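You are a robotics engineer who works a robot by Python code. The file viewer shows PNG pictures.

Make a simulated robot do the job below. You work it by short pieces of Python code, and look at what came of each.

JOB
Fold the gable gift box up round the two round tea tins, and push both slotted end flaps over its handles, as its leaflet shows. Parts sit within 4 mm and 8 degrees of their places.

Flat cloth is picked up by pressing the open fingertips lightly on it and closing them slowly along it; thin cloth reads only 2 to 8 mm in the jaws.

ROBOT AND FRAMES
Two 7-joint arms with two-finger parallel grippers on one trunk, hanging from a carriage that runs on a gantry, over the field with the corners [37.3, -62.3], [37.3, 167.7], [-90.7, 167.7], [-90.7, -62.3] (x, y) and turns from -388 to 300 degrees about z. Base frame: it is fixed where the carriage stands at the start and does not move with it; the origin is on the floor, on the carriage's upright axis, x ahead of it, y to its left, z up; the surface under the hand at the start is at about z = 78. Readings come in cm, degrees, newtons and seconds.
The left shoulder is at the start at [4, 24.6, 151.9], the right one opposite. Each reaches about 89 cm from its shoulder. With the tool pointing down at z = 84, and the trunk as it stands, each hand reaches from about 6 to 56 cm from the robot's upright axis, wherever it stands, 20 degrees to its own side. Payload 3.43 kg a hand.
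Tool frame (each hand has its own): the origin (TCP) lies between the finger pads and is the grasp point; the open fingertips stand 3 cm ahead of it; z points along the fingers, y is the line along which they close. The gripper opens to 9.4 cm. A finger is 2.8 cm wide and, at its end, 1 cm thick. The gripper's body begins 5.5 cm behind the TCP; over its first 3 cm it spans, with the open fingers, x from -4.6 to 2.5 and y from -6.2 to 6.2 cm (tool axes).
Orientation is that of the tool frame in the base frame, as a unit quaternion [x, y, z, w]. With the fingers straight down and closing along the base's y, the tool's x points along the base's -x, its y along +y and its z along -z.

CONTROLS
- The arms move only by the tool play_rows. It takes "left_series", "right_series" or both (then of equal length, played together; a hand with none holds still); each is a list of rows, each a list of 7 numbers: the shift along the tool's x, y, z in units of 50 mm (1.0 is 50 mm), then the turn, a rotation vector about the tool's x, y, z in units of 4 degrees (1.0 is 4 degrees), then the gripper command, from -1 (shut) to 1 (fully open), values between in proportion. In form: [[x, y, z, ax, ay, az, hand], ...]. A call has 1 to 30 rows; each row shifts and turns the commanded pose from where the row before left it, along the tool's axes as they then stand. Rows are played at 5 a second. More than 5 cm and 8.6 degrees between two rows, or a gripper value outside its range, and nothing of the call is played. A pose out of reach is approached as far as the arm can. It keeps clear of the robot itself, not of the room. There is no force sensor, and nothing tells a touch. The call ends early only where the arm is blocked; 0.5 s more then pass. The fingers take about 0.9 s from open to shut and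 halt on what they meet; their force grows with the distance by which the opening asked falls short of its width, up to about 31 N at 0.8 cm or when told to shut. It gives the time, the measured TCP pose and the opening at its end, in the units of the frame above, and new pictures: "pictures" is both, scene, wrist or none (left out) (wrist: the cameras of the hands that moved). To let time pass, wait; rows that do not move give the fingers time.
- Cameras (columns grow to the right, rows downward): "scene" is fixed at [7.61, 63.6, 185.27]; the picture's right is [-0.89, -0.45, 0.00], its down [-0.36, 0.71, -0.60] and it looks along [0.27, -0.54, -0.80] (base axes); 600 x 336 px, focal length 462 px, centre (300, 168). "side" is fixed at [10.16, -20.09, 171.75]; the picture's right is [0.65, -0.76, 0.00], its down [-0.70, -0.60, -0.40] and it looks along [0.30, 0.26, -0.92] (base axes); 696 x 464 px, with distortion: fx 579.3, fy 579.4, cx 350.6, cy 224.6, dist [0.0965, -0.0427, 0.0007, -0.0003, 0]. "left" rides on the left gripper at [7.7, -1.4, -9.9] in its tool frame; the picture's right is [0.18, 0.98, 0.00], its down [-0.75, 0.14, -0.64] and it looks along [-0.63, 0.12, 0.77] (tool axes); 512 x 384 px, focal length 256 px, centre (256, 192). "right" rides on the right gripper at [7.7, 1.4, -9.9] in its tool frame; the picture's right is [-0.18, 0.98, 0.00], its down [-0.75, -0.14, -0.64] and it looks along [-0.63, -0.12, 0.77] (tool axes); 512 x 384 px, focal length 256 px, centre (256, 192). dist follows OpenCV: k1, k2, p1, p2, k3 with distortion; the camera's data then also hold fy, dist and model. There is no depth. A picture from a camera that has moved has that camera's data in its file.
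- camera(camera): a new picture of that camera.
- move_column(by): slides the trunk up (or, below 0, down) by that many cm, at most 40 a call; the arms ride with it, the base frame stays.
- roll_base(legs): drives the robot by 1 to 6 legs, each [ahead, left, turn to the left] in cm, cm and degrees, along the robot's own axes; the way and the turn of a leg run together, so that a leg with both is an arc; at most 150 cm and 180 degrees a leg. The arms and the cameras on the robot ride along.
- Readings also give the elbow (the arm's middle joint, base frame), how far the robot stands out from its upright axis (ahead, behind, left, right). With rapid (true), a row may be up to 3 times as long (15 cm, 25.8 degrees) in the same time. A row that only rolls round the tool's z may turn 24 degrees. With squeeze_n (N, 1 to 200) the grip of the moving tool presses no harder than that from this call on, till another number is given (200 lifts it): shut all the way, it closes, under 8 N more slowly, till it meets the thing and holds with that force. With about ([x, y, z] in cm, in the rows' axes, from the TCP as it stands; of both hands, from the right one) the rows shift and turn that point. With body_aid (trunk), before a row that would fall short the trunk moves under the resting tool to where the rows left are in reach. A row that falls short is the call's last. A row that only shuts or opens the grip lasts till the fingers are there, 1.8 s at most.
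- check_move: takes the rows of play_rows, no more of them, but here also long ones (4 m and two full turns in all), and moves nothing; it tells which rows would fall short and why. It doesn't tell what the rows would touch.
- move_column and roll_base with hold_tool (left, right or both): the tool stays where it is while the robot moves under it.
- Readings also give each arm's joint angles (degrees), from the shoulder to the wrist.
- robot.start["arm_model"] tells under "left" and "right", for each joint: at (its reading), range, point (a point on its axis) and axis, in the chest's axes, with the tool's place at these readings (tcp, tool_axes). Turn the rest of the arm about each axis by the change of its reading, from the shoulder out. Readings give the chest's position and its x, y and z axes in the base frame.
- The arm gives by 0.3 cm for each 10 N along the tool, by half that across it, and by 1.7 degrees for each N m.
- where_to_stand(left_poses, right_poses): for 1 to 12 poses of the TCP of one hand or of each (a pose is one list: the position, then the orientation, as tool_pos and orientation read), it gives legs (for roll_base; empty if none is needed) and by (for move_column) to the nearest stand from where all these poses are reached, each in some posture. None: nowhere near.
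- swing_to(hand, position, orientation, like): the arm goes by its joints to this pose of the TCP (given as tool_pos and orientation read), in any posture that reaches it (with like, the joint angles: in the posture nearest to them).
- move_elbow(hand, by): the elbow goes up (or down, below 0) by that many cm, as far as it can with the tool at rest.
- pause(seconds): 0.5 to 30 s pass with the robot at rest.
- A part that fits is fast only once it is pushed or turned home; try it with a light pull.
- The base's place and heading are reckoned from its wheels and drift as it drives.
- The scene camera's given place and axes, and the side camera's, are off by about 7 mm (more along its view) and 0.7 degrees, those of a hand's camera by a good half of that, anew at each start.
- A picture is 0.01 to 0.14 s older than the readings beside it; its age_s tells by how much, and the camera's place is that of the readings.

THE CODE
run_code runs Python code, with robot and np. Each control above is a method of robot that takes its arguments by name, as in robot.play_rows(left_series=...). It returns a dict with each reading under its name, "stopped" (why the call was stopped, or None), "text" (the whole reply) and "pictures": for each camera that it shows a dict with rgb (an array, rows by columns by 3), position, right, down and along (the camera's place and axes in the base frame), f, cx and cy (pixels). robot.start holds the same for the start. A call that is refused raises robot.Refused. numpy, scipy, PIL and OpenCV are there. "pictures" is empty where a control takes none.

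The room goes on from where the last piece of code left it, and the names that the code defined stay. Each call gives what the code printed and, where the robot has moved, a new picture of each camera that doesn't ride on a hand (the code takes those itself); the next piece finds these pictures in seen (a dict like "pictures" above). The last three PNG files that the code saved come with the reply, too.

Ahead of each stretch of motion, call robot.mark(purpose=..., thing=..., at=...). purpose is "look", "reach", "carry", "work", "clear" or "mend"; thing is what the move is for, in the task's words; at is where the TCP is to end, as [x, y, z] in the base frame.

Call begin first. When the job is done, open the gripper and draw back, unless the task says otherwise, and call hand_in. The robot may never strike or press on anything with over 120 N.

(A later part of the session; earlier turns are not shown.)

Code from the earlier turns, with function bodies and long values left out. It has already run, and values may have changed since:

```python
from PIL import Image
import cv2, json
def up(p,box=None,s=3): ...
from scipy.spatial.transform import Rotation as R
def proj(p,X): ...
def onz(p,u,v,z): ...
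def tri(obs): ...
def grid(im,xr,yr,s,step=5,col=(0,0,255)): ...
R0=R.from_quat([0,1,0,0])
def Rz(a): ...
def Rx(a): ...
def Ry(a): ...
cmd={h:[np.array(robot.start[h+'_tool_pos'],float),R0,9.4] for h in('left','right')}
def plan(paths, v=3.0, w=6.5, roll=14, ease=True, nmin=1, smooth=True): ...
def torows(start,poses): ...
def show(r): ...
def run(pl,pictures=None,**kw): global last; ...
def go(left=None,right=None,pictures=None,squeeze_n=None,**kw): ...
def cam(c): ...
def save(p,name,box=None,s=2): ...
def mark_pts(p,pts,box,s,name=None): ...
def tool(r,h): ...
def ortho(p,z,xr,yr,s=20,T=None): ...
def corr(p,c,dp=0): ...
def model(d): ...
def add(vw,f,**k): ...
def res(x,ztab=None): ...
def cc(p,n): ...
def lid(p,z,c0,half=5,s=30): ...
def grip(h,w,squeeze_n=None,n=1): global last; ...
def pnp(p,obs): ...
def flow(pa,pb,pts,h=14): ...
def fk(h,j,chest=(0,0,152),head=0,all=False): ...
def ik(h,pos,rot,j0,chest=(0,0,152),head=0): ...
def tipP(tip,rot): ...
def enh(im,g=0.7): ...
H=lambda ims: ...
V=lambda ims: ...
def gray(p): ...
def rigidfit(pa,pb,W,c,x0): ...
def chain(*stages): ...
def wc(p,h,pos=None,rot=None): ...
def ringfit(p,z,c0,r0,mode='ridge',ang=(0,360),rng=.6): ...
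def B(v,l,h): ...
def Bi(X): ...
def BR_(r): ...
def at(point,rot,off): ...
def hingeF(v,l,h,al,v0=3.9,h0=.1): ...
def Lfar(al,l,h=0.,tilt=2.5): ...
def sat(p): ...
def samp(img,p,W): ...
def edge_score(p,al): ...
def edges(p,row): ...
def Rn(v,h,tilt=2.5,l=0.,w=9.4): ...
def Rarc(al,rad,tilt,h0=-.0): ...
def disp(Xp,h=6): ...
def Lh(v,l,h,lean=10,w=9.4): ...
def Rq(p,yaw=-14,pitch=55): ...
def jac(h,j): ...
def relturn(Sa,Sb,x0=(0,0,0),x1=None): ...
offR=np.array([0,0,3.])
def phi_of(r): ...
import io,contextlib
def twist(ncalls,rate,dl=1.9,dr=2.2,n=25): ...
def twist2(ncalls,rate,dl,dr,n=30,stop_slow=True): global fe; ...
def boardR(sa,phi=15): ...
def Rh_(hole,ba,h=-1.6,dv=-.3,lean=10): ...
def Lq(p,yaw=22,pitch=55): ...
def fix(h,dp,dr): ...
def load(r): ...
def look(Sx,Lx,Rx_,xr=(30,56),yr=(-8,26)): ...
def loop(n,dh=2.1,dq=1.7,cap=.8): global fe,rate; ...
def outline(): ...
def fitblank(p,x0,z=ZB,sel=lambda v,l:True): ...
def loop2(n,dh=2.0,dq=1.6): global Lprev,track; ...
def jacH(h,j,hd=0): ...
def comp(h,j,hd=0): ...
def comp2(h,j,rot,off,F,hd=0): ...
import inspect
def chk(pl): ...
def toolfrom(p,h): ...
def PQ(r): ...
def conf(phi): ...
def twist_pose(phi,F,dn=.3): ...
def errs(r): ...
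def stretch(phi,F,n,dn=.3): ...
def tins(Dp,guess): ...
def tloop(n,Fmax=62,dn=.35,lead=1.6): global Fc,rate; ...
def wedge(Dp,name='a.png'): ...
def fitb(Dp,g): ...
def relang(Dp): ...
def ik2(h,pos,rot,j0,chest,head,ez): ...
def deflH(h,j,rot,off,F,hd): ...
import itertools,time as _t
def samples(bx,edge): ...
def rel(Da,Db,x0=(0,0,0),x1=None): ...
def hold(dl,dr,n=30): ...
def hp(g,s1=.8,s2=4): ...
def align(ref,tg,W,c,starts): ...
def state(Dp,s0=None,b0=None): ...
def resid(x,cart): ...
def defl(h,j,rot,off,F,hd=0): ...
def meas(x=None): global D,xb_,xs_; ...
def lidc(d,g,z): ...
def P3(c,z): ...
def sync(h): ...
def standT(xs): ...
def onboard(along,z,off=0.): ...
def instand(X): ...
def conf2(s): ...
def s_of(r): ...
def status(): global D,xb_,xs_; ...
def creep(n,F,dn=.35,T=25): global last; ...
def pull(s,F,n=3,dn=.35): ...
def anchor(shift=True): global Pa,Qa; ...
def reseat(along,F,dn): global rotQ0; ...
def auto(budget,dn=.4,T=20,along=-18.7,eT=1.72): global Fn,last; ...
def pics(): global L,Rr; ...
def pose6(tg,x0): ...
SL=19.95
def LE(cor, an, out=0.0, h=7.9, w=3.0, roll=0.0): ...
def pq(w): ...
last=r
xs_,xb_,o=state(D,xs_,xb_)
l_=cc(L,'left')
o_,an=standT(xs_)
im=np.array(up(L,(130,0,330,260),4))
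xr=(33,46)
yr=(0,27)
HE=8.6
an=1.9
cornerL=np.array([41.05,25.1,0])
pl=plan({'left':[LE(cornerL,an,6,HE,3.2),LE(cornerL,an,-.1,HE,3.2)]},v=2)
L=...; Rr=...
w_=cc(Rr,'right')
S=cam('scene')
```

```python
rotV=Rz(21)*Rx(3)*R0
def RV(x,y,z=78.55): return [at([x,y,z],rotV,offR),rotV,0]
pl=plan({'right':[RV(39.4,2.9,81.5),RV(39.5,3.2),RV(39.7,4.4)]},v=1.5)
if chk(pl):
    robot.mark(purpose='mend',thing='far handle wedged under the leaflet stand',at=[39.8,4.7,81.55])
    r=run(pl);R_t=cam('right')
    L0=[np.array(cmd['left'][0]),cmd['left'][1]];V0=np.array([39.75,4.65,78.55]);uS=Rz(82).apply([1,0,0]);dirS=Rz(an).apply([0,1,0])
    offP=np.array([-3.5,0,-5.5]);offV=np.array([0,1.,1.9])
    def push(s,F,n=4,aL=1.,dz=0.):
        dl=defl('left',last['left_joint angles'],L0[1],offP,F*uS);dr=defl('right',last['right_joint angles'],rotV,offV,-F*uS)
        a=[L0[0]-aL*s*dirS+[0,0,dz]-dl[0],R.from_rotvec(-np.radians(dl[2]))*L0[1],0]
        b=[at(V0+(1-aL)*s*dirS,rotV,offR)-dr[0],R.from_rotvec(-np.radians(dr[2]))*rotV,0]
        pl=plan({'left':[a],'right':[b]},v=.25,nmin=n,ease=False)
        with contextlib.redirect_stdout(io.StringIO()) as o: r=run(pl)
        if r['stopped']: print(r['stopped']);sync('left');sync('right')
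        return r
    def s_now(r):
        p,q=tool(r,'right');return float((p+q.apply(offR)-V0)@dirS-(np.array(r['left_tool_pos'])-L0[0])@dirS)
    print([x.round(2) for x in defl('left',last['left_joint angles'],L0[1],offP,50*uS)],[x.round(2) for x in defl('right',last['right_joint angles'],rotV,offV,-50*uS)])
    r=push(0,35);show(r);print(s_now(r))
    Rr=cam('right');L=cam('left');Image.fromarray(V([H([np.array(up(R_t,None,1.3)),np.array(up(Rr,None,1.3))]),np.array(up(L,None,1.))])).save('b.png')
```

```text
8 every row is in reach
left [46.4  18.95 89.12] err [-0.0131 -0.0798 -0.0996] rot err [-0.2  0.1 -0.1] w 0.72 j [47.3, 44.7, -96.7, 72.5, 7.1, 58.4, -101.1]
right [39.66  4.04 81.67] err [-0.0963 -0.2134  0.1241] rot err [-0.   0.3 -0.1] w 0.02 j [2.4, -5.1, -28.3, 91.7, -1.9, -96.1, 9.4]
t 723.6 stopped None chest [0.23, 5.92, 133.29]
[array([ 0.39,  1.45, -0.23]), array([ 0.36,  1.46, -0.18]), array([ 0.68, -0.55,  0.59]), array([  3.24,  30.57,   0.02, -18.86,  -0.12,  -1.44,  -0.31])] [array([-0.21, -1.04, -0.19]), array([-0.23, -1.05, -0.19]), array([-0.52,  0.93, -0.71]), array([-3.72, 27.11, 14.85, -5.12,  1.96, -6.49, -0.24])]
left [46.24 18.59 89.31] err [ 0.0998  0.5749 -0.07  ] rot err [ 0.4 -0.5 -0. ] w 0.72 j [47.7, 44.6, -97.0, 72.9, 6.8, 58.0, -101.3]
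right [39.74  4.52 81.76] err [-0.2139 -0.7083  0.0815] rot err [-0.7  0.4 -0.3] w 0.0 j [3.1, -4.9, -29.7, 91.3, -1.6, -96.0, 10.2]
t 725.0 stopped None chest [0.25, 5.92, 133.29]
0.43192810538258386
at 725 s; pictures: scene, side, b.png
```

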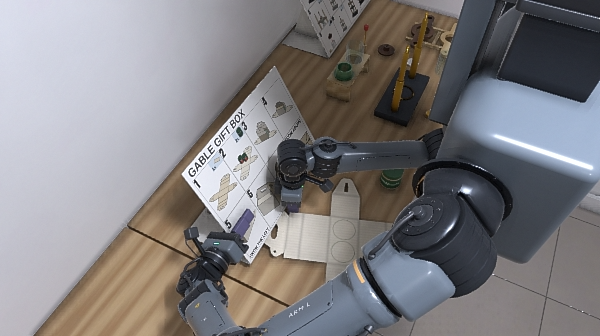

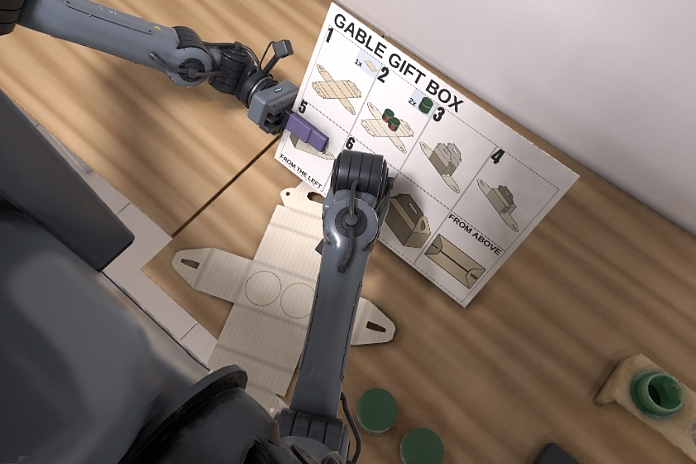

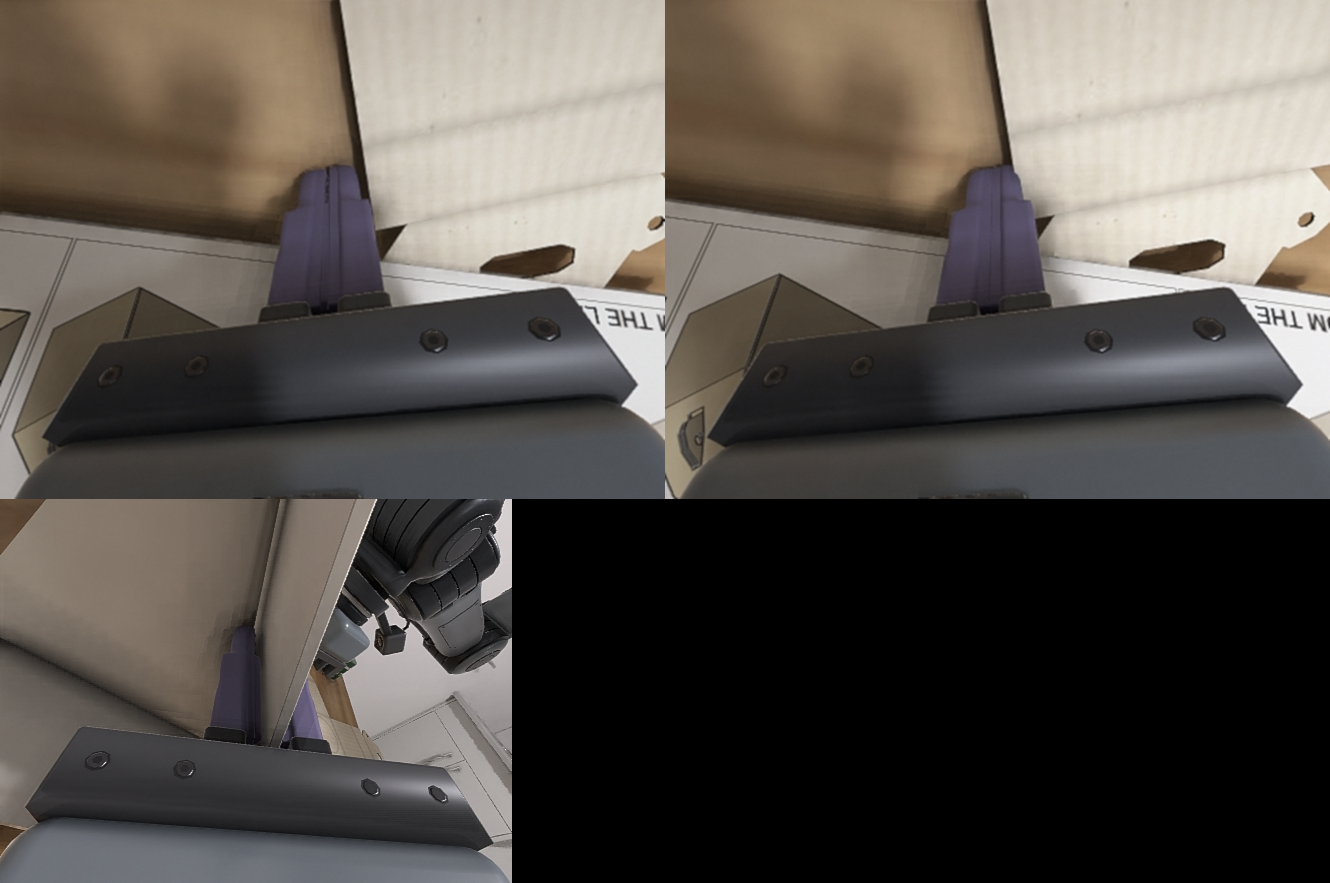

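```python
fix('right',np.array([-.05,-.2,.1]),[0,.2,0])
def st2():
    e=errs(last);p,q=tool(last,'right')
    print('t %.0f s %.2f eL %s eR %s tip %s L %s w %.2f'%(last['time'],s_now(last),e[0].round(2),e[1].round(2),(p+q.apply(offR)).round(2),last['left_tool_pos'],last['left_gripper_width']))
r=push(s_now(last)+.1,48);st2()
if not r['stopped']: r=push(s_now(last),52);st2()
Ra=cam('right');La=cam('left');t0=_t.time()
if not r['stopped']:
    last=robot.pause(seconds=20);st2();print(_t.time()-t0)
Rr=cam('right');L=cam('left');Image.fromarray(V([H([np.array(up(Ra,None,1.3)),np.array(up(Rr,None,1.3))]),H([np.array(up(La,None,1.3)),np.array(up(L,None,1.3))])])).save('b.png')
```

```text
t 729 s 1.10 eL [0.26 1.16 0.01] eR [ 0.02 -0.61 -0.05] tip [39.99  5.   78.68] L [46.32, 18.27, 89.46] w 0.72
t 730 s 1.09 eL [0.42 1.57 0.14] eR [ 0.01 -0.97 -0.14] tip [40.    4.72 78.61] L [46.48, 18.0, 89.61] w 0.72
t 751 s 1.43 eL [0.26 1.3  0.27] eR [-0.11 -0.91 -0.28] tip [39.89  4.78 78.47] L [46.32, 17.73, 89.74] w 0.72
29.04338264465332
at 751 s; pictures: scene, side, b.png
```

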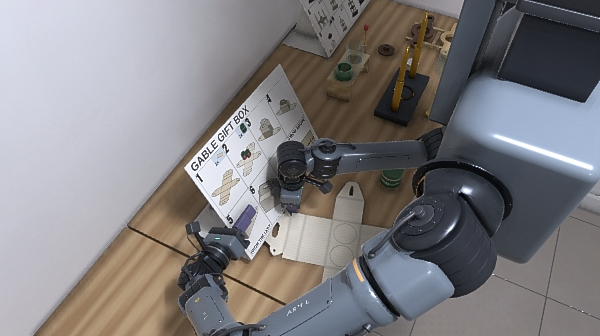

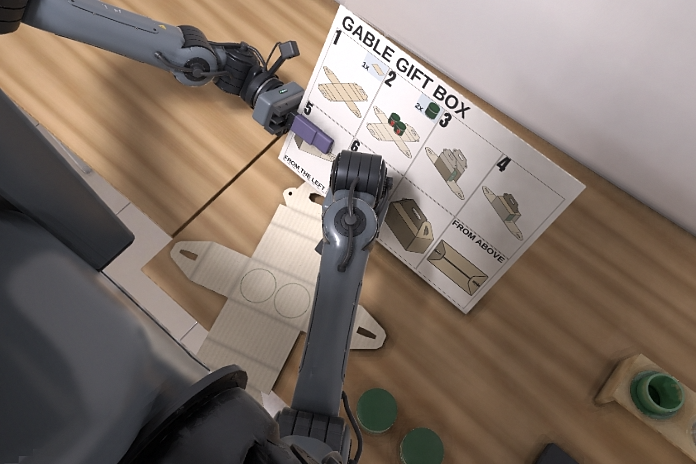

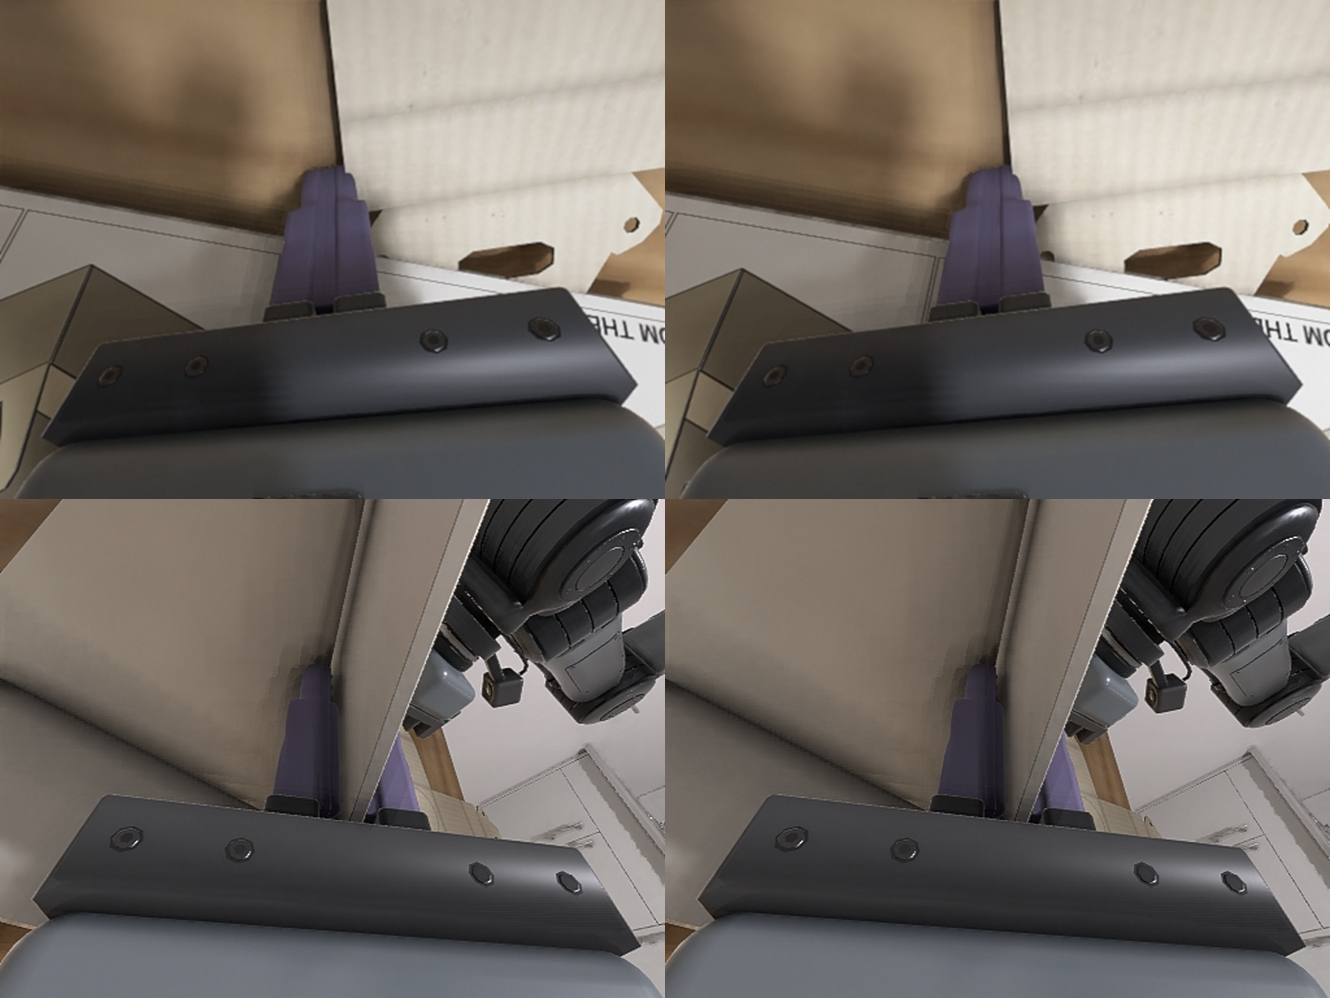

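```python
import re
def firstshort(h,poses):
    t=robot.check_move(**{h+'_series':torows(cmd[h],poses)})['text'];m=re.search(r'\(row (\d+): ([^;]*)',t)
    return (int(m.group(1)),m.group(2)) if m else None
print('left',firstshort('left',[[cmd['left'][0]-k*dirS,cmd['left'][1],0] for k in range(1,19)]))
tip=np.array([39.9,4.8,78.55])
for yaw in(21,0,110,-70):
  for be,ga in((0,3),(15,3),(25,3),(35,3),(15,15),(25,15),(0,25),(20,25)):
    rot=Rx(ga)*Ry(-be)*Rz(yaw)*R0
    ps=[[at(tip+[0,-3,0],rot,offR),rot,0]]+[[at(tip+k*dirS,rot,offR),rot,0] for k in range(0,18)]
    f=firstshort('right',ps);print(yaw,be,ga,None if f is None else (f[0]-3,f[1][-22:]))
```

```text
left None
21 0 3 (7, " meet the robot's body")
21 15 3 None
21 25 3 None
21 35 3 None
21 15 15 None
21 25 15 None
21 0 25 (-2, " meet the robot's body")
21 20 25 None
0 0 3 (7, " meet the robot's body")
0 15 3 None
0 25 3 None
0 35 3 None
0 15 15 None
0 25 15 None
0 0 25 (-2, " meet the robot's body")
0 20 25 None
110 0 3 (7, " meet the robot's body")
110 15 3 None
110 25 3 None
110 35 3 None
110 15 15 None
110 25 15 None
110 0 25 None
110 20 25 None
-70 0 3 (7, " meet the robot's body")
-70 15 3 (16, " meet the robot's body")
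-70 25 3 None
-70 35 3 (16, " meet the robot's body")
-70 15 15 (16, " meet the robot's body")
-70 25 15 None
-70 0 25 (-2, " meet the robot's body")
-70 20 25 (-2, " meet the robot's body")
at 755 s; pictures: scene, side
```

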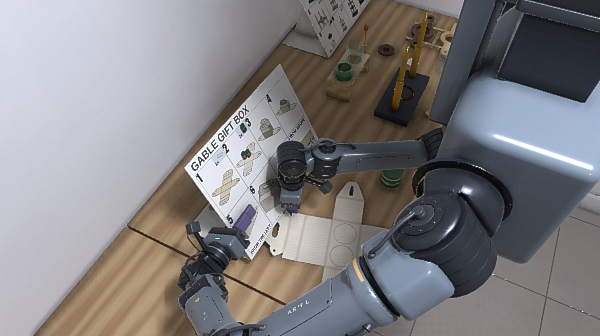

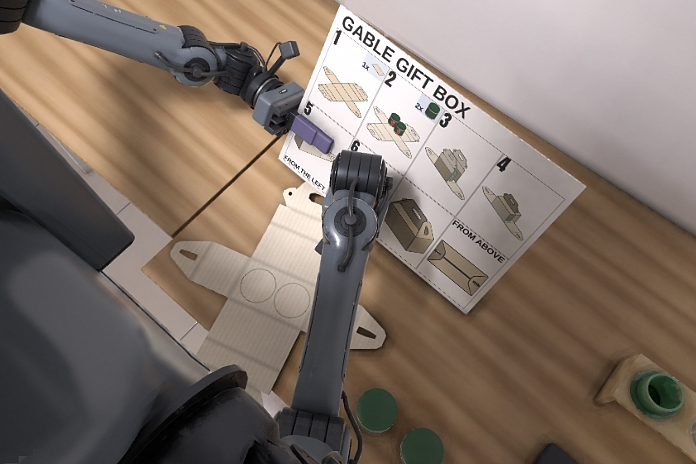

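```python
BOX=[((-1.5,1.5),(-1.3,1.3),(1,3)),((-1.8,1.8),(-2.2,2.2),(-5.5,1)),((-2.2,2.5),(-6.2,6.2),(-8.5,-5.5)),((-4.6,2.5),(-3.5,3.5),(-12,-5.5)),((-4,4),(-4,4),(-22,-12)),((2.5,9.5),(-3,3),(-13,-8.3))]
def gpts(pose,boxes=BOX,step=.8):
    P_=[]
    for b in boxes:
        g=np.stack(np.meshgrid(*[np.linspace(lo,hi,max(2,int((hi-lo)/step)+1)) for lo,hi in b],indexing='ij'),-1).reshape(-1,3)
        on=np.any((g<=np.array(b)[:,0]+1e-6)|(g>=np.array(b)[:,1]-1e-6),axis=1);P_.append(g[on])
    return pose[0]+pose[1].apply(np.concatenate(P_))
def gdist(pa,pb,boxes=BOX):
    X=pb[1].inv().apply(gpts(pa)-pb[0]);return min(np.linalg.norm(np.maximum(0,np.maximum(np.array(b)[:,0]-X,X-np.array(b)[:,1])),axis=1).min() for b in boxes)
pLn=tool(last,'left')
for yaw in(21,0):
  for be,ga in((0,3),(10,3),(15,3),(20,3),(25,3),(30,3),(15,12),(20,12),(10,20)):
    rot=Rx(ga)*Ry(-be)*Rz(yaw)*R0
    print(yaw,be,ga,[round(gdist([at(tip,rot,offR),rot],[pLn[0]-k*dirS,pLn[1]]),1) for k in(0,3,5,7,9,11,12,13,14,16)])
```

```text
21 0 3 [np.float64(5.8), np.float64(3.1), np.float64(1.8), np.float64(1.0), np.float64(0.5), np.float64(0.0), np.float64(0.0), np.float64(0.0), np.float64(0.0), np.float64(0.0)]
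21 10 3 [np.float64(6.4), np.float64(4.2), np.float64(3.4), np.float64(2.6), np.float64(2.0), np.float64(1.4), np.float64(1.1), np.float64(0.7), np.float64(0.0), np.float64(0.0)]
21 15 3 [np.float64(6.8), np.float64(4.8), np.float64(4.1), np.float64(3.4), np.float64(2.7), np.float64(2.1), np.float64(1.8), np.float64(1.2), np.float64(0.6), np.float64(0.2)]
21 20 3 [np.float64(7.3), np.float64(5.5), np.float64(4.8), np.float64(4.1), np.float64(3.5), np.float64(2.8), np.float64(2.5), np.float64(1.9), np.float64(1.5), np.float64(0.9)]
21 25 3 [np.float64(7.8), np.float64(6.2), np.float64(5.5), np.float64(4.8), np.float64(4.2), np.float64(3.6), np.float64(3.1), np.float64(2.5), np.float64(2.2), np.float64(1.7)]
21 30 3 [np.float64(8.4), np.float64(6.9), np.float64(6.2), np.float64(5.5), np.float64(4.9), np.float64(4.3), np.float64(3.7), np.float64(3.3), np.float64(3.0), np.float64(2.4)]
21 15 12 [np.float64(8.0), np.float64(5.7), np.float64(4.5), np.float64(3.8), np.float64(3.1), np.float64(2.6), np.float64(2.4), np.float64(2.1), np.float64(1.8), np.float64(0.6)]
21 20 12 [np.float64(8.4), np.float64(6.2), np.float64(5.2), np.float64(4.5), np.float64(3.9), np.float64(3.3), np.float64(3.0), np.float64(2.8), np.float64(2.3), np.float64(1.4)]
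21 10 20 [np.float64(8.9), np.float64(6.3), np.float64(4.7), np.float64(3.6), np.float64(2.8), np.float64(2.3), np.float64(2.1), np.float64(1.8), np.float64(1.6), np.float64(1.0)]
0 0 3 [np.float64(4.9), np.float64(2.8), np.float64(2.0), np.float64(0.2), np.float64(0.0), np.float64(0.0), np.float64(0.0), np.float64(0.0), np.float64(0.0), np.float64(0.0)]
0 10 3 [np.float64(5.9), np.float64(4.4), np.float64(2.7), np.float64(1.9), np.float64(1.1), np.float64(1.2), np.float64(1.0), np.float64(0.7), np.float64(0.8), np.float64(0.0)]
0 15 3 [np.float64(6.4), np.float64(4.7), np.float64(3.3), np.float64(2.7), np.float64(1.9), np.float64(2.0), np.float64(1.6), np.float64(1.4), np.float64(1.4), np.float64(0.0)]
0 20 3 [np.float64(7.0), np.float64(5.2), np.float64(3.9), np.float64(3.3), np.float64(2.7), np.float64(2.8), np.float64(2.4), np.float64(2.3), np.float64(1.5), np.float64(0.1)]
0 25 3 [np.float64(7.6), np.float64(5.7), np.float64(4.6), np.float64(3.9), np.float64(3.5), np.float64(3.5), np.float64(3.2), np.float64(2.6), np.float64(1.8), np.float64(1.1)]
0 30 3 [np.float64(8.2), np.float64(6.4), np.float64(5.4), np.float64(4.6), np.float64(4.3), np.float64(4.2), np.float64(3.9), np.float64(3.1), np.float64(2.4), np.float64(1.9)]
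0 15 12 [np.float64(7.4), np.float64(5.5), np.float64(4.3), np.float64(3.0), np.float64(2.4), np.float64(1.9), np.float64(2.0), np.float64(2.0), np.float64(1.4), np.float64(1.0)]
0 20 12 [np.float64(7.9), np.float64(6.2), np.float64(4.9), np.float64(3.7), np.float64(3.0), np.float64(2.6), np.float64(2.7), np.float64(2.6), np.float64(2.2), np.float64(1.2)]
0 10 20 [np.float64(8.1), np.float64(5.7), np.float64(4.6), np.float64(3.4), np.float64(2.1), np.float64(1.5), np.float64(1.1), np.float64(1.1), np.float64(1.2), np.float64(0.5)]
at 755 s; pictures: none, as the robot has not moved
```

```python
HIST=[]
def slide(n,F=53,T=20,smax=99,dz=0.,lead=.15):
    global last
    for i in range(n):
        r=push(s_now(last)+lead,F,n=2,dz=dz)
        if r['stopped']: return
        last=robot.pause(seconds=T);st2();HIST.append((last['time'],s_now(last)))
        e=errs(last)
        if last['stopped'] or e[0][1]-e[1][1]<1.2 or s_now(last)>smax: print('end',last['stopped']);return
def pics2():
    global Rr,L
    Rr=cam('right');L=cam('left');Image.fromarray(H([np.array(up(Rr,None,1.6)),np.array(up(L,None,1.0))])).save('b.png')
slide(4);pics2()
```

```text
t 778 s 1.84 eL [0.31 1.25 0.24] eR [ 0.07 -1.06 -0.4 ] tip [40.08  4.65 78.36] L [46.38, 17.18, 89.73] w 0.72
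t 799 s 2.17 eL [0.55 1.34 0.29] eR [ 0.03 -1.07 -0.52] tip [40.06  4.65 78.24] L [46.63, 16.86, 89.78] w 0.72
t 820 s 2.26 eL [0.51 1.44 0.16] eR [-0.06 -1.21 -0.63] tip [39.97  4.51 78.13] L [46.6, 16.63, 89.66] w 0.72
t 841 s 2.69 eL [0.46 1.25 0.24] eR [ 0.07 -1.05 -0.49] tip [40.09  4.67 78.27] L [46.56, 16.35, 89.74] w 0.72
at 841 s; pictures: scene, side, b.png
```

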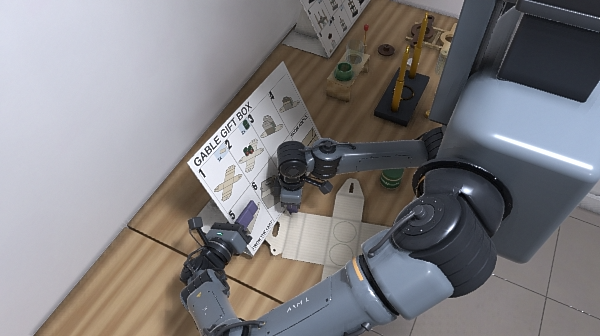

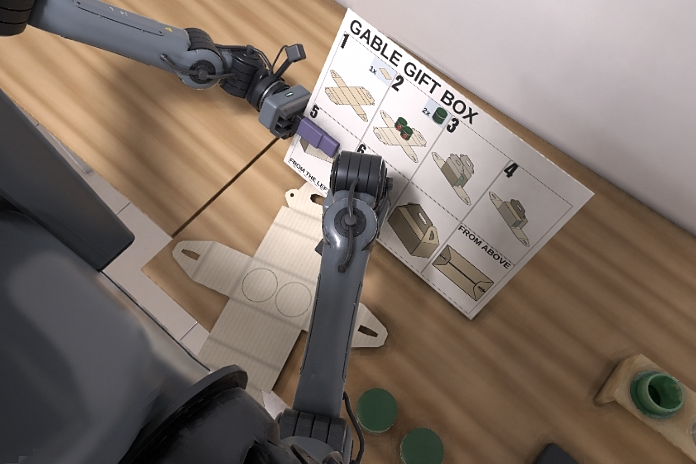

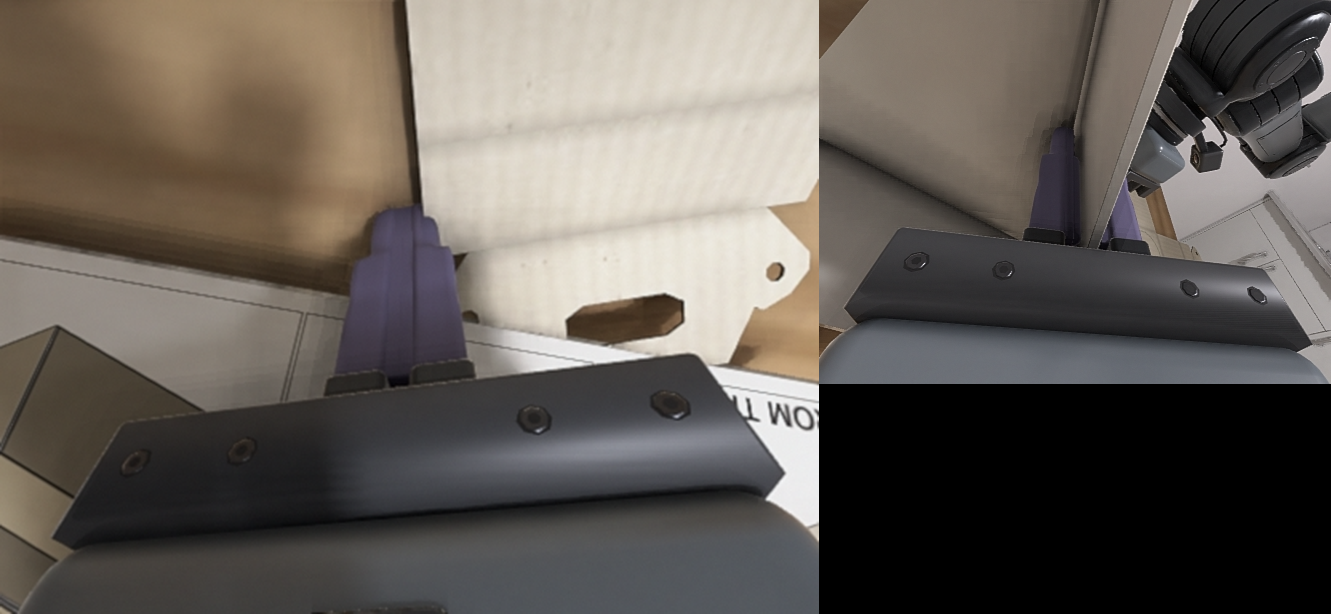

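```python
V00=V0.copy()
for be in(5,10,16):
    rotV=Rz(21)*Ry(-be)*Rx(3)*R0;sb=np.sin(np.radians(be));s_keep=s_now(last)
    V0=V00+Rz(21).apply([1.3*sb,0,0])+[0,0,1.4*sb+.15]
    r=push(s_keep+.15,53,n=4)
    if r['stopped']: break
    last=robot.pause(seconds=20);st2()
if not r['stopped']: slide(2)
pics2()
```

```text
t 865 s 3.05 eL [0.42 1.25 0.33] eR [-0.01 -1.12 -0.32] tip [40.1   4.64 78.69] L [46.53, 15.92, 89.83] w 0.72
t 886 s 3.29 eL [0.35 1.3  0.54] eR [-0.09 -1.25 -0.46] tip [40.07  4.61 78.68] L [46.47, 15.62, 90.04] w 0.72
t 907 s 3.76 eL [0.48 1.22 0.63] eR [-0.2 -1.2 -0.5] tip [40.01  4.81 78.79] L [46.61, 15.31, 90.12] w 0.77
t 928 s 4.26 eL [0.33 1.24 0.71] eR [-0.25 -1.25 -0.37] tip [39.87  4.86 78.94] L [46.48, 14.86, 90.19] w 0.78
t 949 s 4.46 eL [0.32 1.33 0.82] eR [-0.02 -1.43 -0.43] tip [40.12  4.66 78.89] L [46.48, 14.45, 90.3] w 0.82
at 949 s; pictures: scene, side, b.png
```

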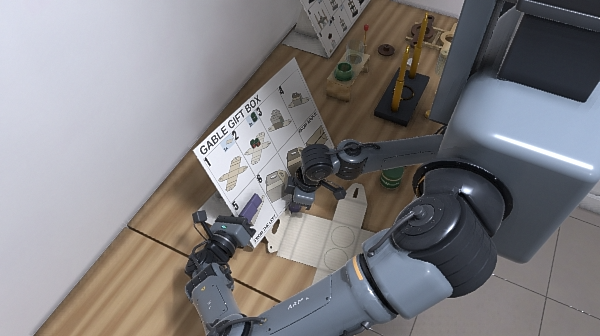

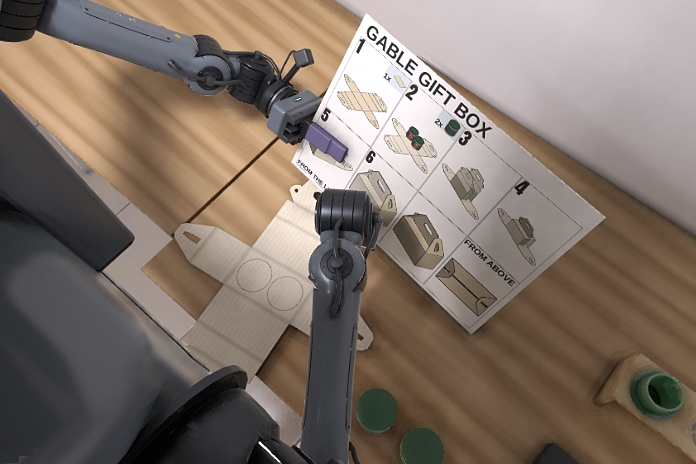

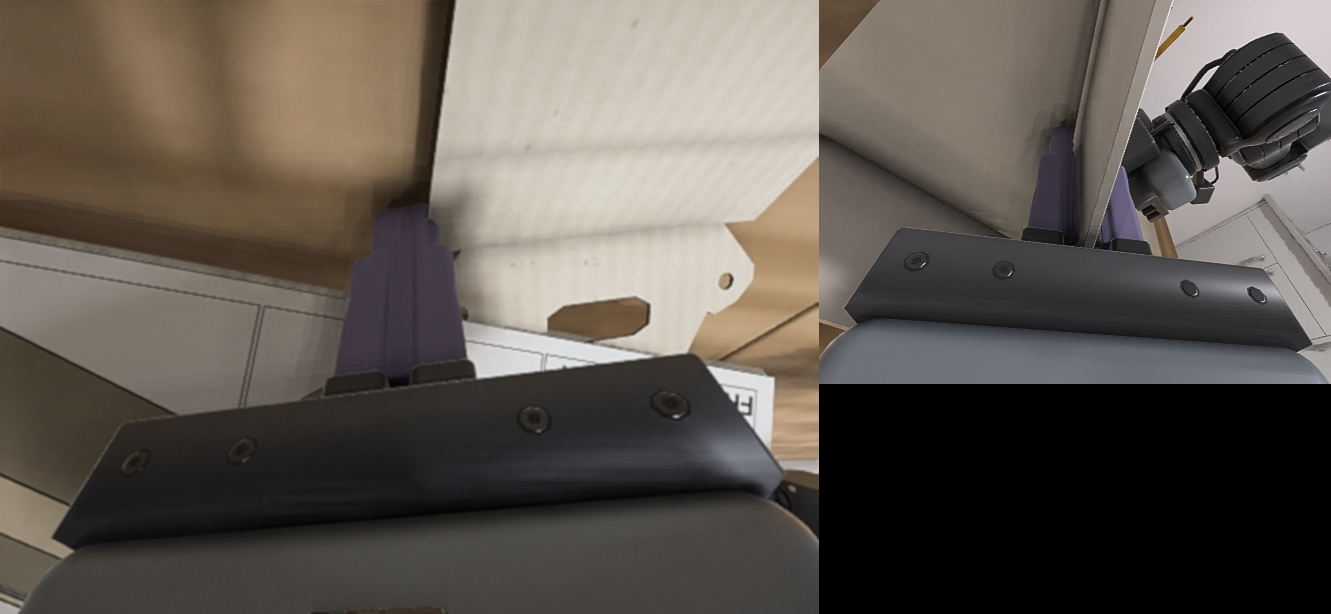

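```python
D=cam('side');S=cam('scene');d_=cc(D,'side');s_=cc(S,'scene')
def tri2(a,b): return np.array(tri([(d_,*a),(s_,*b)])[0] if isinstance(tri([(d_,*a),(s_,*b)]),tuple) else tri([(d_,*a),(s_,*b)]))
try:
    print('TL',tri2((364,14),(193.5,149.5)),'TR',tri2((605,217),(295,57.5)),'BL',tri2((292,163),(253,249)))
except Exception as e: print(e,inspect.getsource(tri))
print('BR',onz(d_,471,334,78.4))
save(S,'s.png',(170,40,390,290),4.5);save(D,'d.png',(160,120,420,380),4);show(last)
```

```text
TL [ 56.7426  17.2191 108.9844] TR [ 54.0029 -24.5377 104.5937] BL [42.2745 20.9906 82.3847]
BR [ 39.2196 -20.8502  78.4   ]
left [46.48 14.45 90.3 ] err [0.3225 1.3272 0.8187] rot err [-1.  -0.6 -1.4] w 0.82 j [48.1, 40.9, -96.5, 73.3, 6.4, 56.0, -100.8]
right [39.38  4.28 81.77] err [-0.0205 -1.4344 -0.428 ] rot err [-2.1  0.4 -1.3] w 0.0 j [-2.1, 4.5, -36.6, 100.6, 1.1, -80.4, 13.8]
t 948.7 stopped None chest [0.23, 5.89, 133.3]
at 952 s; pictures: s.png, d.png
```

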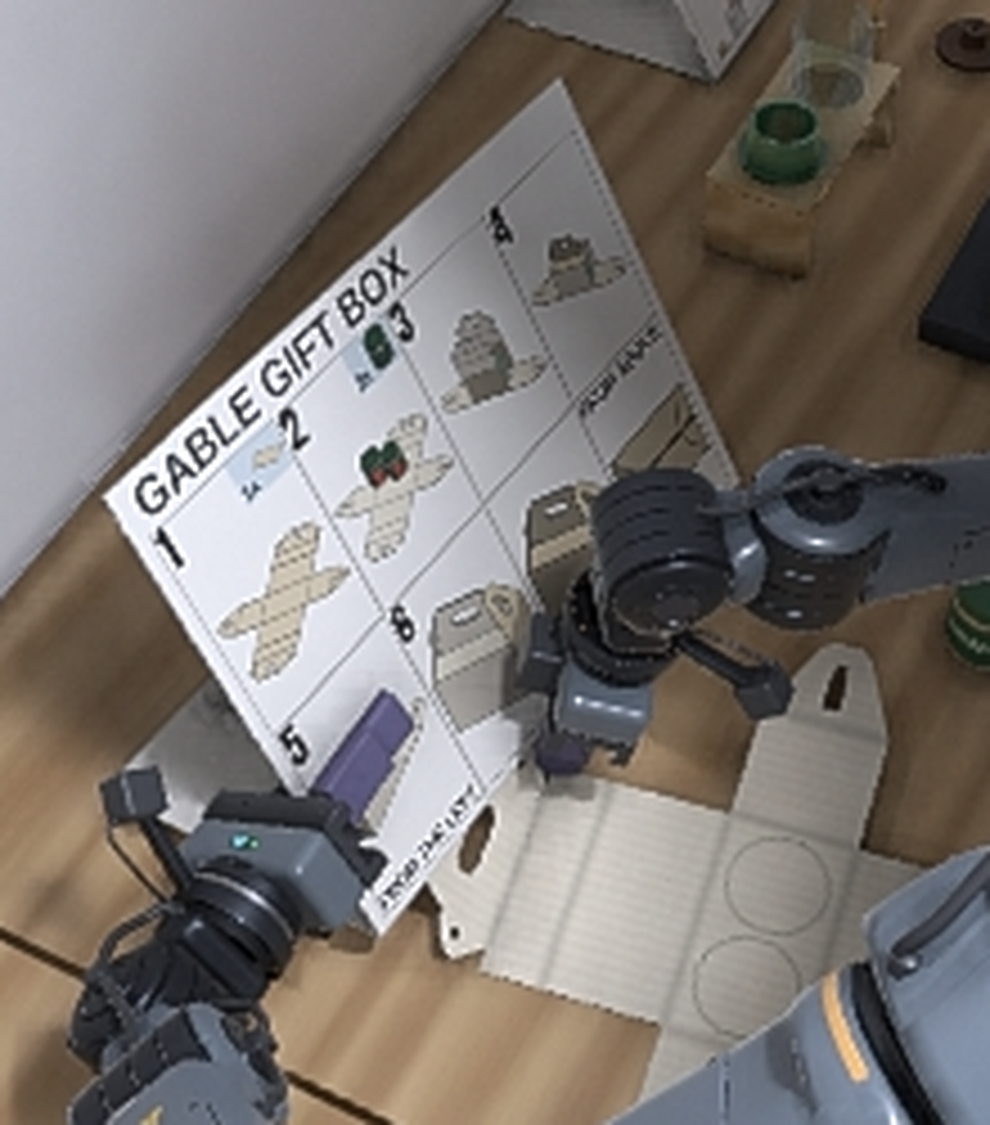

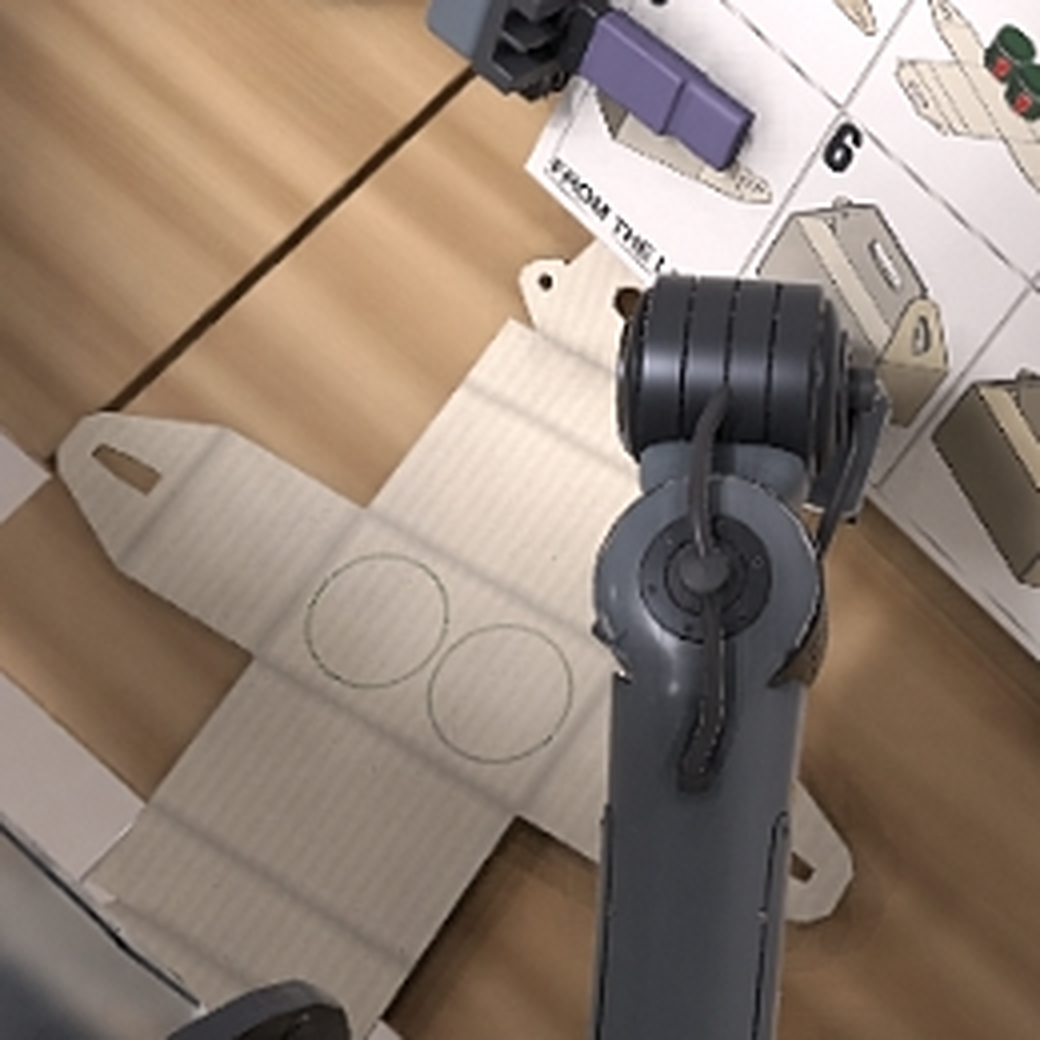

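```python
def corners(Dp,guess):
    g=np.float32(gray(Dp));p=np.float32(guess).reshape(-1,1,2)-.5
    return cv2.cornerSubPix(g,p,(5,5),(-1,-1),(cv2.TERM_CRITERIA_EPS+cv2.TERM_CRITERIA_COUNT,30,.01)).reshape(-1,2)+.5
BRpx=np.array([[471.,334]])
def slide(n,F=53,T=20,smax=99,dz=0.,lead=.15):
    global last,BRpx,D
    for i in range(n):
        r=push(s_now(last)+lead,F,n=2,dz=dz)
        if r['stopped']: return
        last=robot.pause(seconds=T);st2();HIST.append((last['time'],s_now(last)))
        Dn=cam('side');BRpx=corners(Dn,BRpx+flow(D,Dn,BRpx));D=Dn;print('      BR',onz(cc(D,'side'),*BRpx[0],78.4)[:2].round(1))
        e=errs(last)
        if last['stopped'] or e[0][1]-e[1][1]<1.2 or s_now(last)>smax or last['left_gripper_width']>1.5: print('end',last['stopped']);return
slide(4,dz=-.8);pics2()
```

```text
t 976 s 4.53 eL [0.54 1.46 0.96] eR [-0.2  -1.45 -0.1 ] tip [39.91  4.65 79.21] L [46.7, 14.39, 89.64] w 0.87
      BR [ 39.4 -21.3]
t 997 s 4.60 eL [0.45 1.52 0.9 ] eR [-0.22 -1.39 -0.08] tip [39.89  4.72 79.22] L [46.61, 14.38, 89.58] w 0.92
      BR [ 39.3 -21.5]
t 1018 s 4.67 eL [0.31 1.51 0.78] eR [-0.23 -1.41 -0.04] tip [39.88  4.71 79.26] L [46.47, 14.29, 89.46] w 0.95
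      BR [ 39.3 -21.6]
t 1038 s 4.84 eL [0.38 1.37 0.8 ] eR [-0.22 -1.44 -0.39] tip [39.92  4.66 78.92] L [46.54, 14.08, 89.49] w 0.95
      BR [ 39.3 -21.7]
at 1038 s; pictures: scene, side, b.png
```

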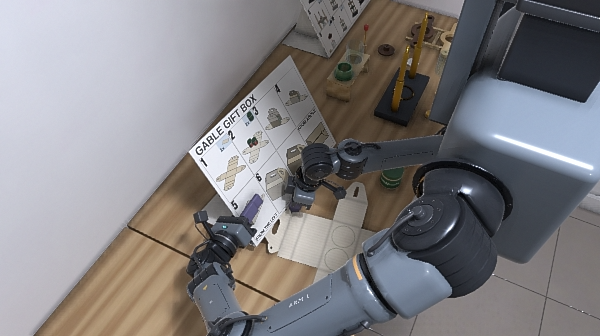

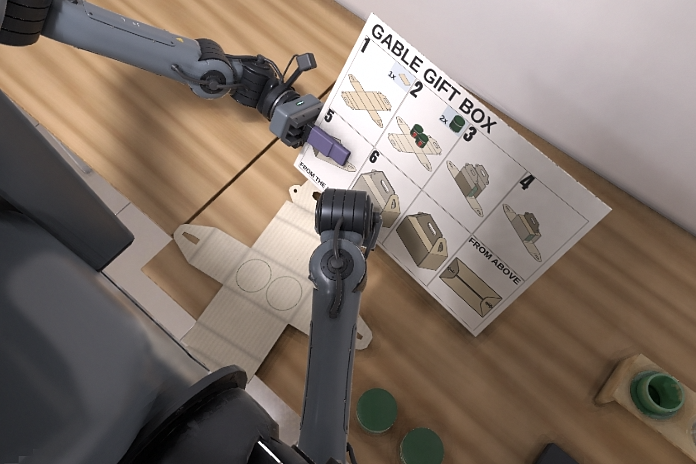

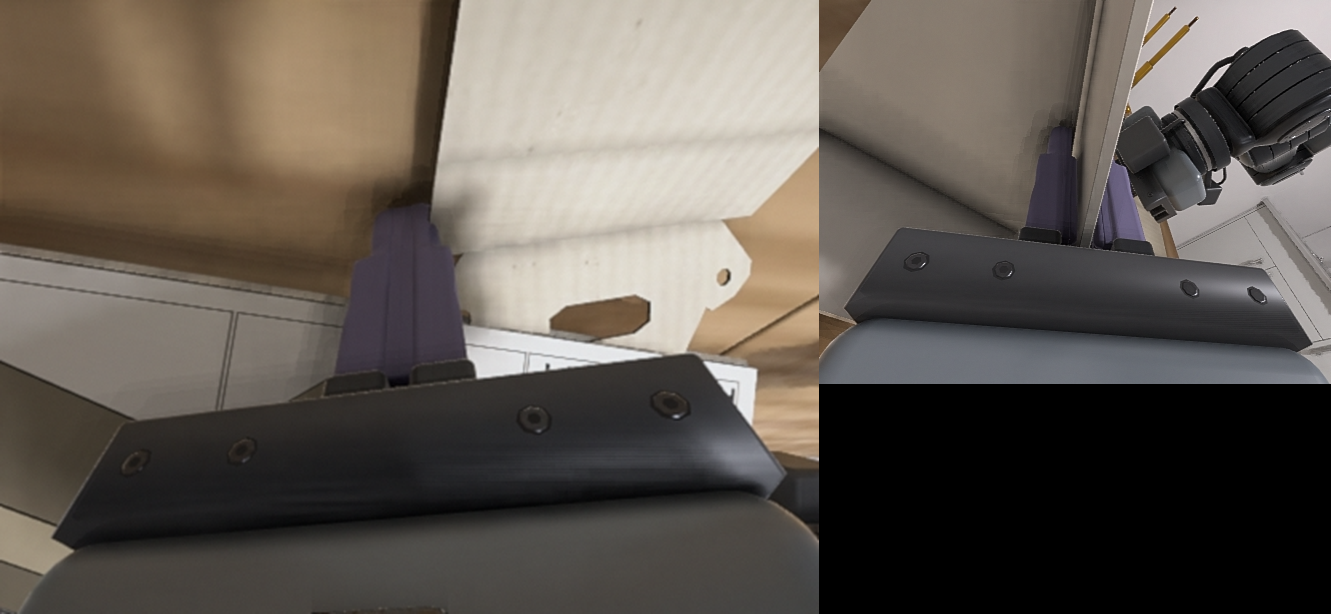

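```python
slide(7,dz=-.8,T=25,lead=.12);pics2()
```

```text
t 1067 s 5.25 eL [0.37 1.39 0.9 ] eR [-0.13 -1.17 -0.26] tip [40.    4.95 79.06] L [46.54, 13.96, 89.59] w 0.95
      BR [ 39.  -21.8]
t 1093 s 5.51 eL [0.39 1.39 0.79] eR [-0.1  -1.32 -0.19] tip [40.01  4.8  79.12] L [46.57, 13.55, 89.47] w 0.95
      BR [ 38.7 -22. ]
t 1118 s 5.78 eL [0.47 1.32 0.67] eR [-0.   -1.34 -0.17] tip [40.13  4.76 79.14] L [46.66, 13.23, 89.36] w 0.98
      BR [ 38.5 -22.2]
t 1144 s 6.03 eL [0.32 1.34 0.62] eR [-0.01 -1.36 -0.13] tip [40.12  4.75 79.19] L [46.51, 12.97, 89.31] w 1.01
      BR [ 38.3 -22.4]
t 1170 s 6.36 eL [0.25 1.21 0.58] eR [-0.05 -1.4  -0.11] tip [40.09  4.71 79.21] L [46.45, 12.6, 89.27] w 1.02
      BR [ 37.9 -22.6]
t 1196 s 6.47 eL [0.35 1.42 0.7 ] eR [-0.04 -1.42 -0.07] tip [40.1   4.69 79.25] L [46.57, 12.48, 89.4] w 1.00
      BR [ 37.5 -22.7]
t 1221 s 6.80 eL [0.22 1.18 0.66] eR [-0.06 -1.43 -0.07] tip [40.08  4.68 79.25] L [46.45, 12.13, 89.36] w 1.02
      BR [ 37.3 -22.9]
at 1221 s; pictures: scene, side, b.png
```

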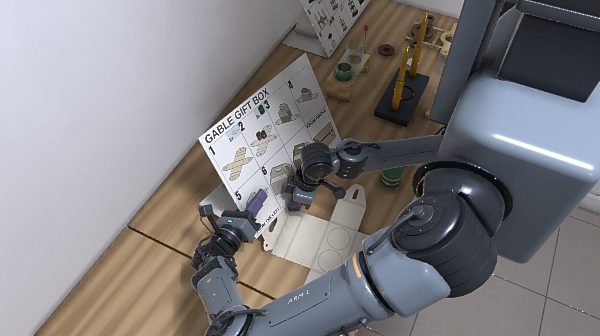

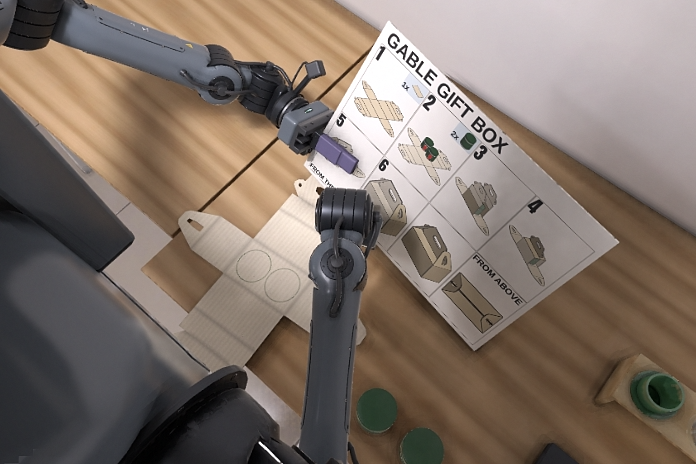

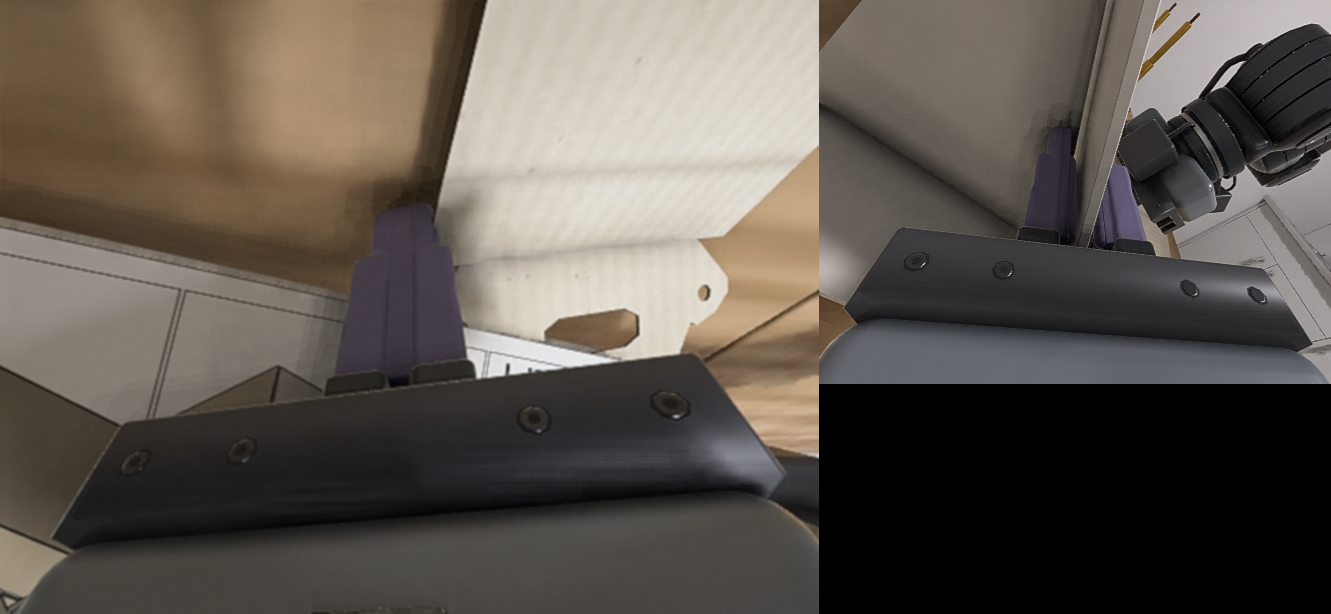

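```python
def reanchor(newan):
    global dirS,L0
    s=s_now(last);cur=L0[0]-s*dirS;dirS=Rz(newan).apply([0,1,0]);L0=[cur+s*dirS,L0[1]]
reanchor(-7);print(s_now(last))
p,q=tool(last,'left');print([round(float(gdist(tool(last,'right'),[p-k*dirS,q])),1) for k in(0,2,4,6,7,8,9,10)])
slide(6,dz=-.8,T=25,lead=.12);pics2()
S=cam('scene');save(S,'s.png',(215,150,345,280),7)
```

```text
6.832055102668294
[3.8, 2.7, 1.8, 0.8, 0.4, 0.2, 0.0, 0.0]
t 1250 s 7.13 eL [0.19 1.31 0.61] eR [-0.06 -1.36 -0.17] tip [40.09  4.75 79.15] L [46.41, 11.9, 89.31] w 1.08
      BR [ 37.  -23.1]
t 1276 s 7.38 eL [0.25 1.33 0.52] eR [-0.06 -1.38 -0.15] tip [40.09  4.74 79.17] L [46.44, 11.63, 89.23] w 1.08
      BR [ 36.9 -23.3]
t 1301 s 7.62 eL [0.31 1.34 0.44] eR [-0.   -1.38 -0.13] tip [40.14  4.73 79.19] L [46.47, 11.39, 89.15] w 1.09
      BR [ 36.7 -23.5]
t 1327 s 7.81 eL [0.29 1.37 0.4 ] eR [ 0.1  -1.4  -0.23] tip [40.25  4.71 79.09] L [46.42, 11.19, 89.11] w 1.11
      BR [ 36.8 -23.8]
t 1353 s 8.28 eL [0.24 1.22 0.3 ] eR [ 0.16 -1.31 -0.17] tip [40.29  4.82 79.15] L [46.34, 10.84, 89.02] w 1.10
      BR [ 36.7 -23.9]
t 1378 s 8.47 eL [0.38 1.42 0.15] eR [ 0.32 -1.39 -0.21] tip [40.48  4.72 79.12] L [46.43, 10.57, 88.88] w 1.13
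      BR [ 36.6 -24.3]
at 1379 s; pictures: scene, side, b.png, s.png
```

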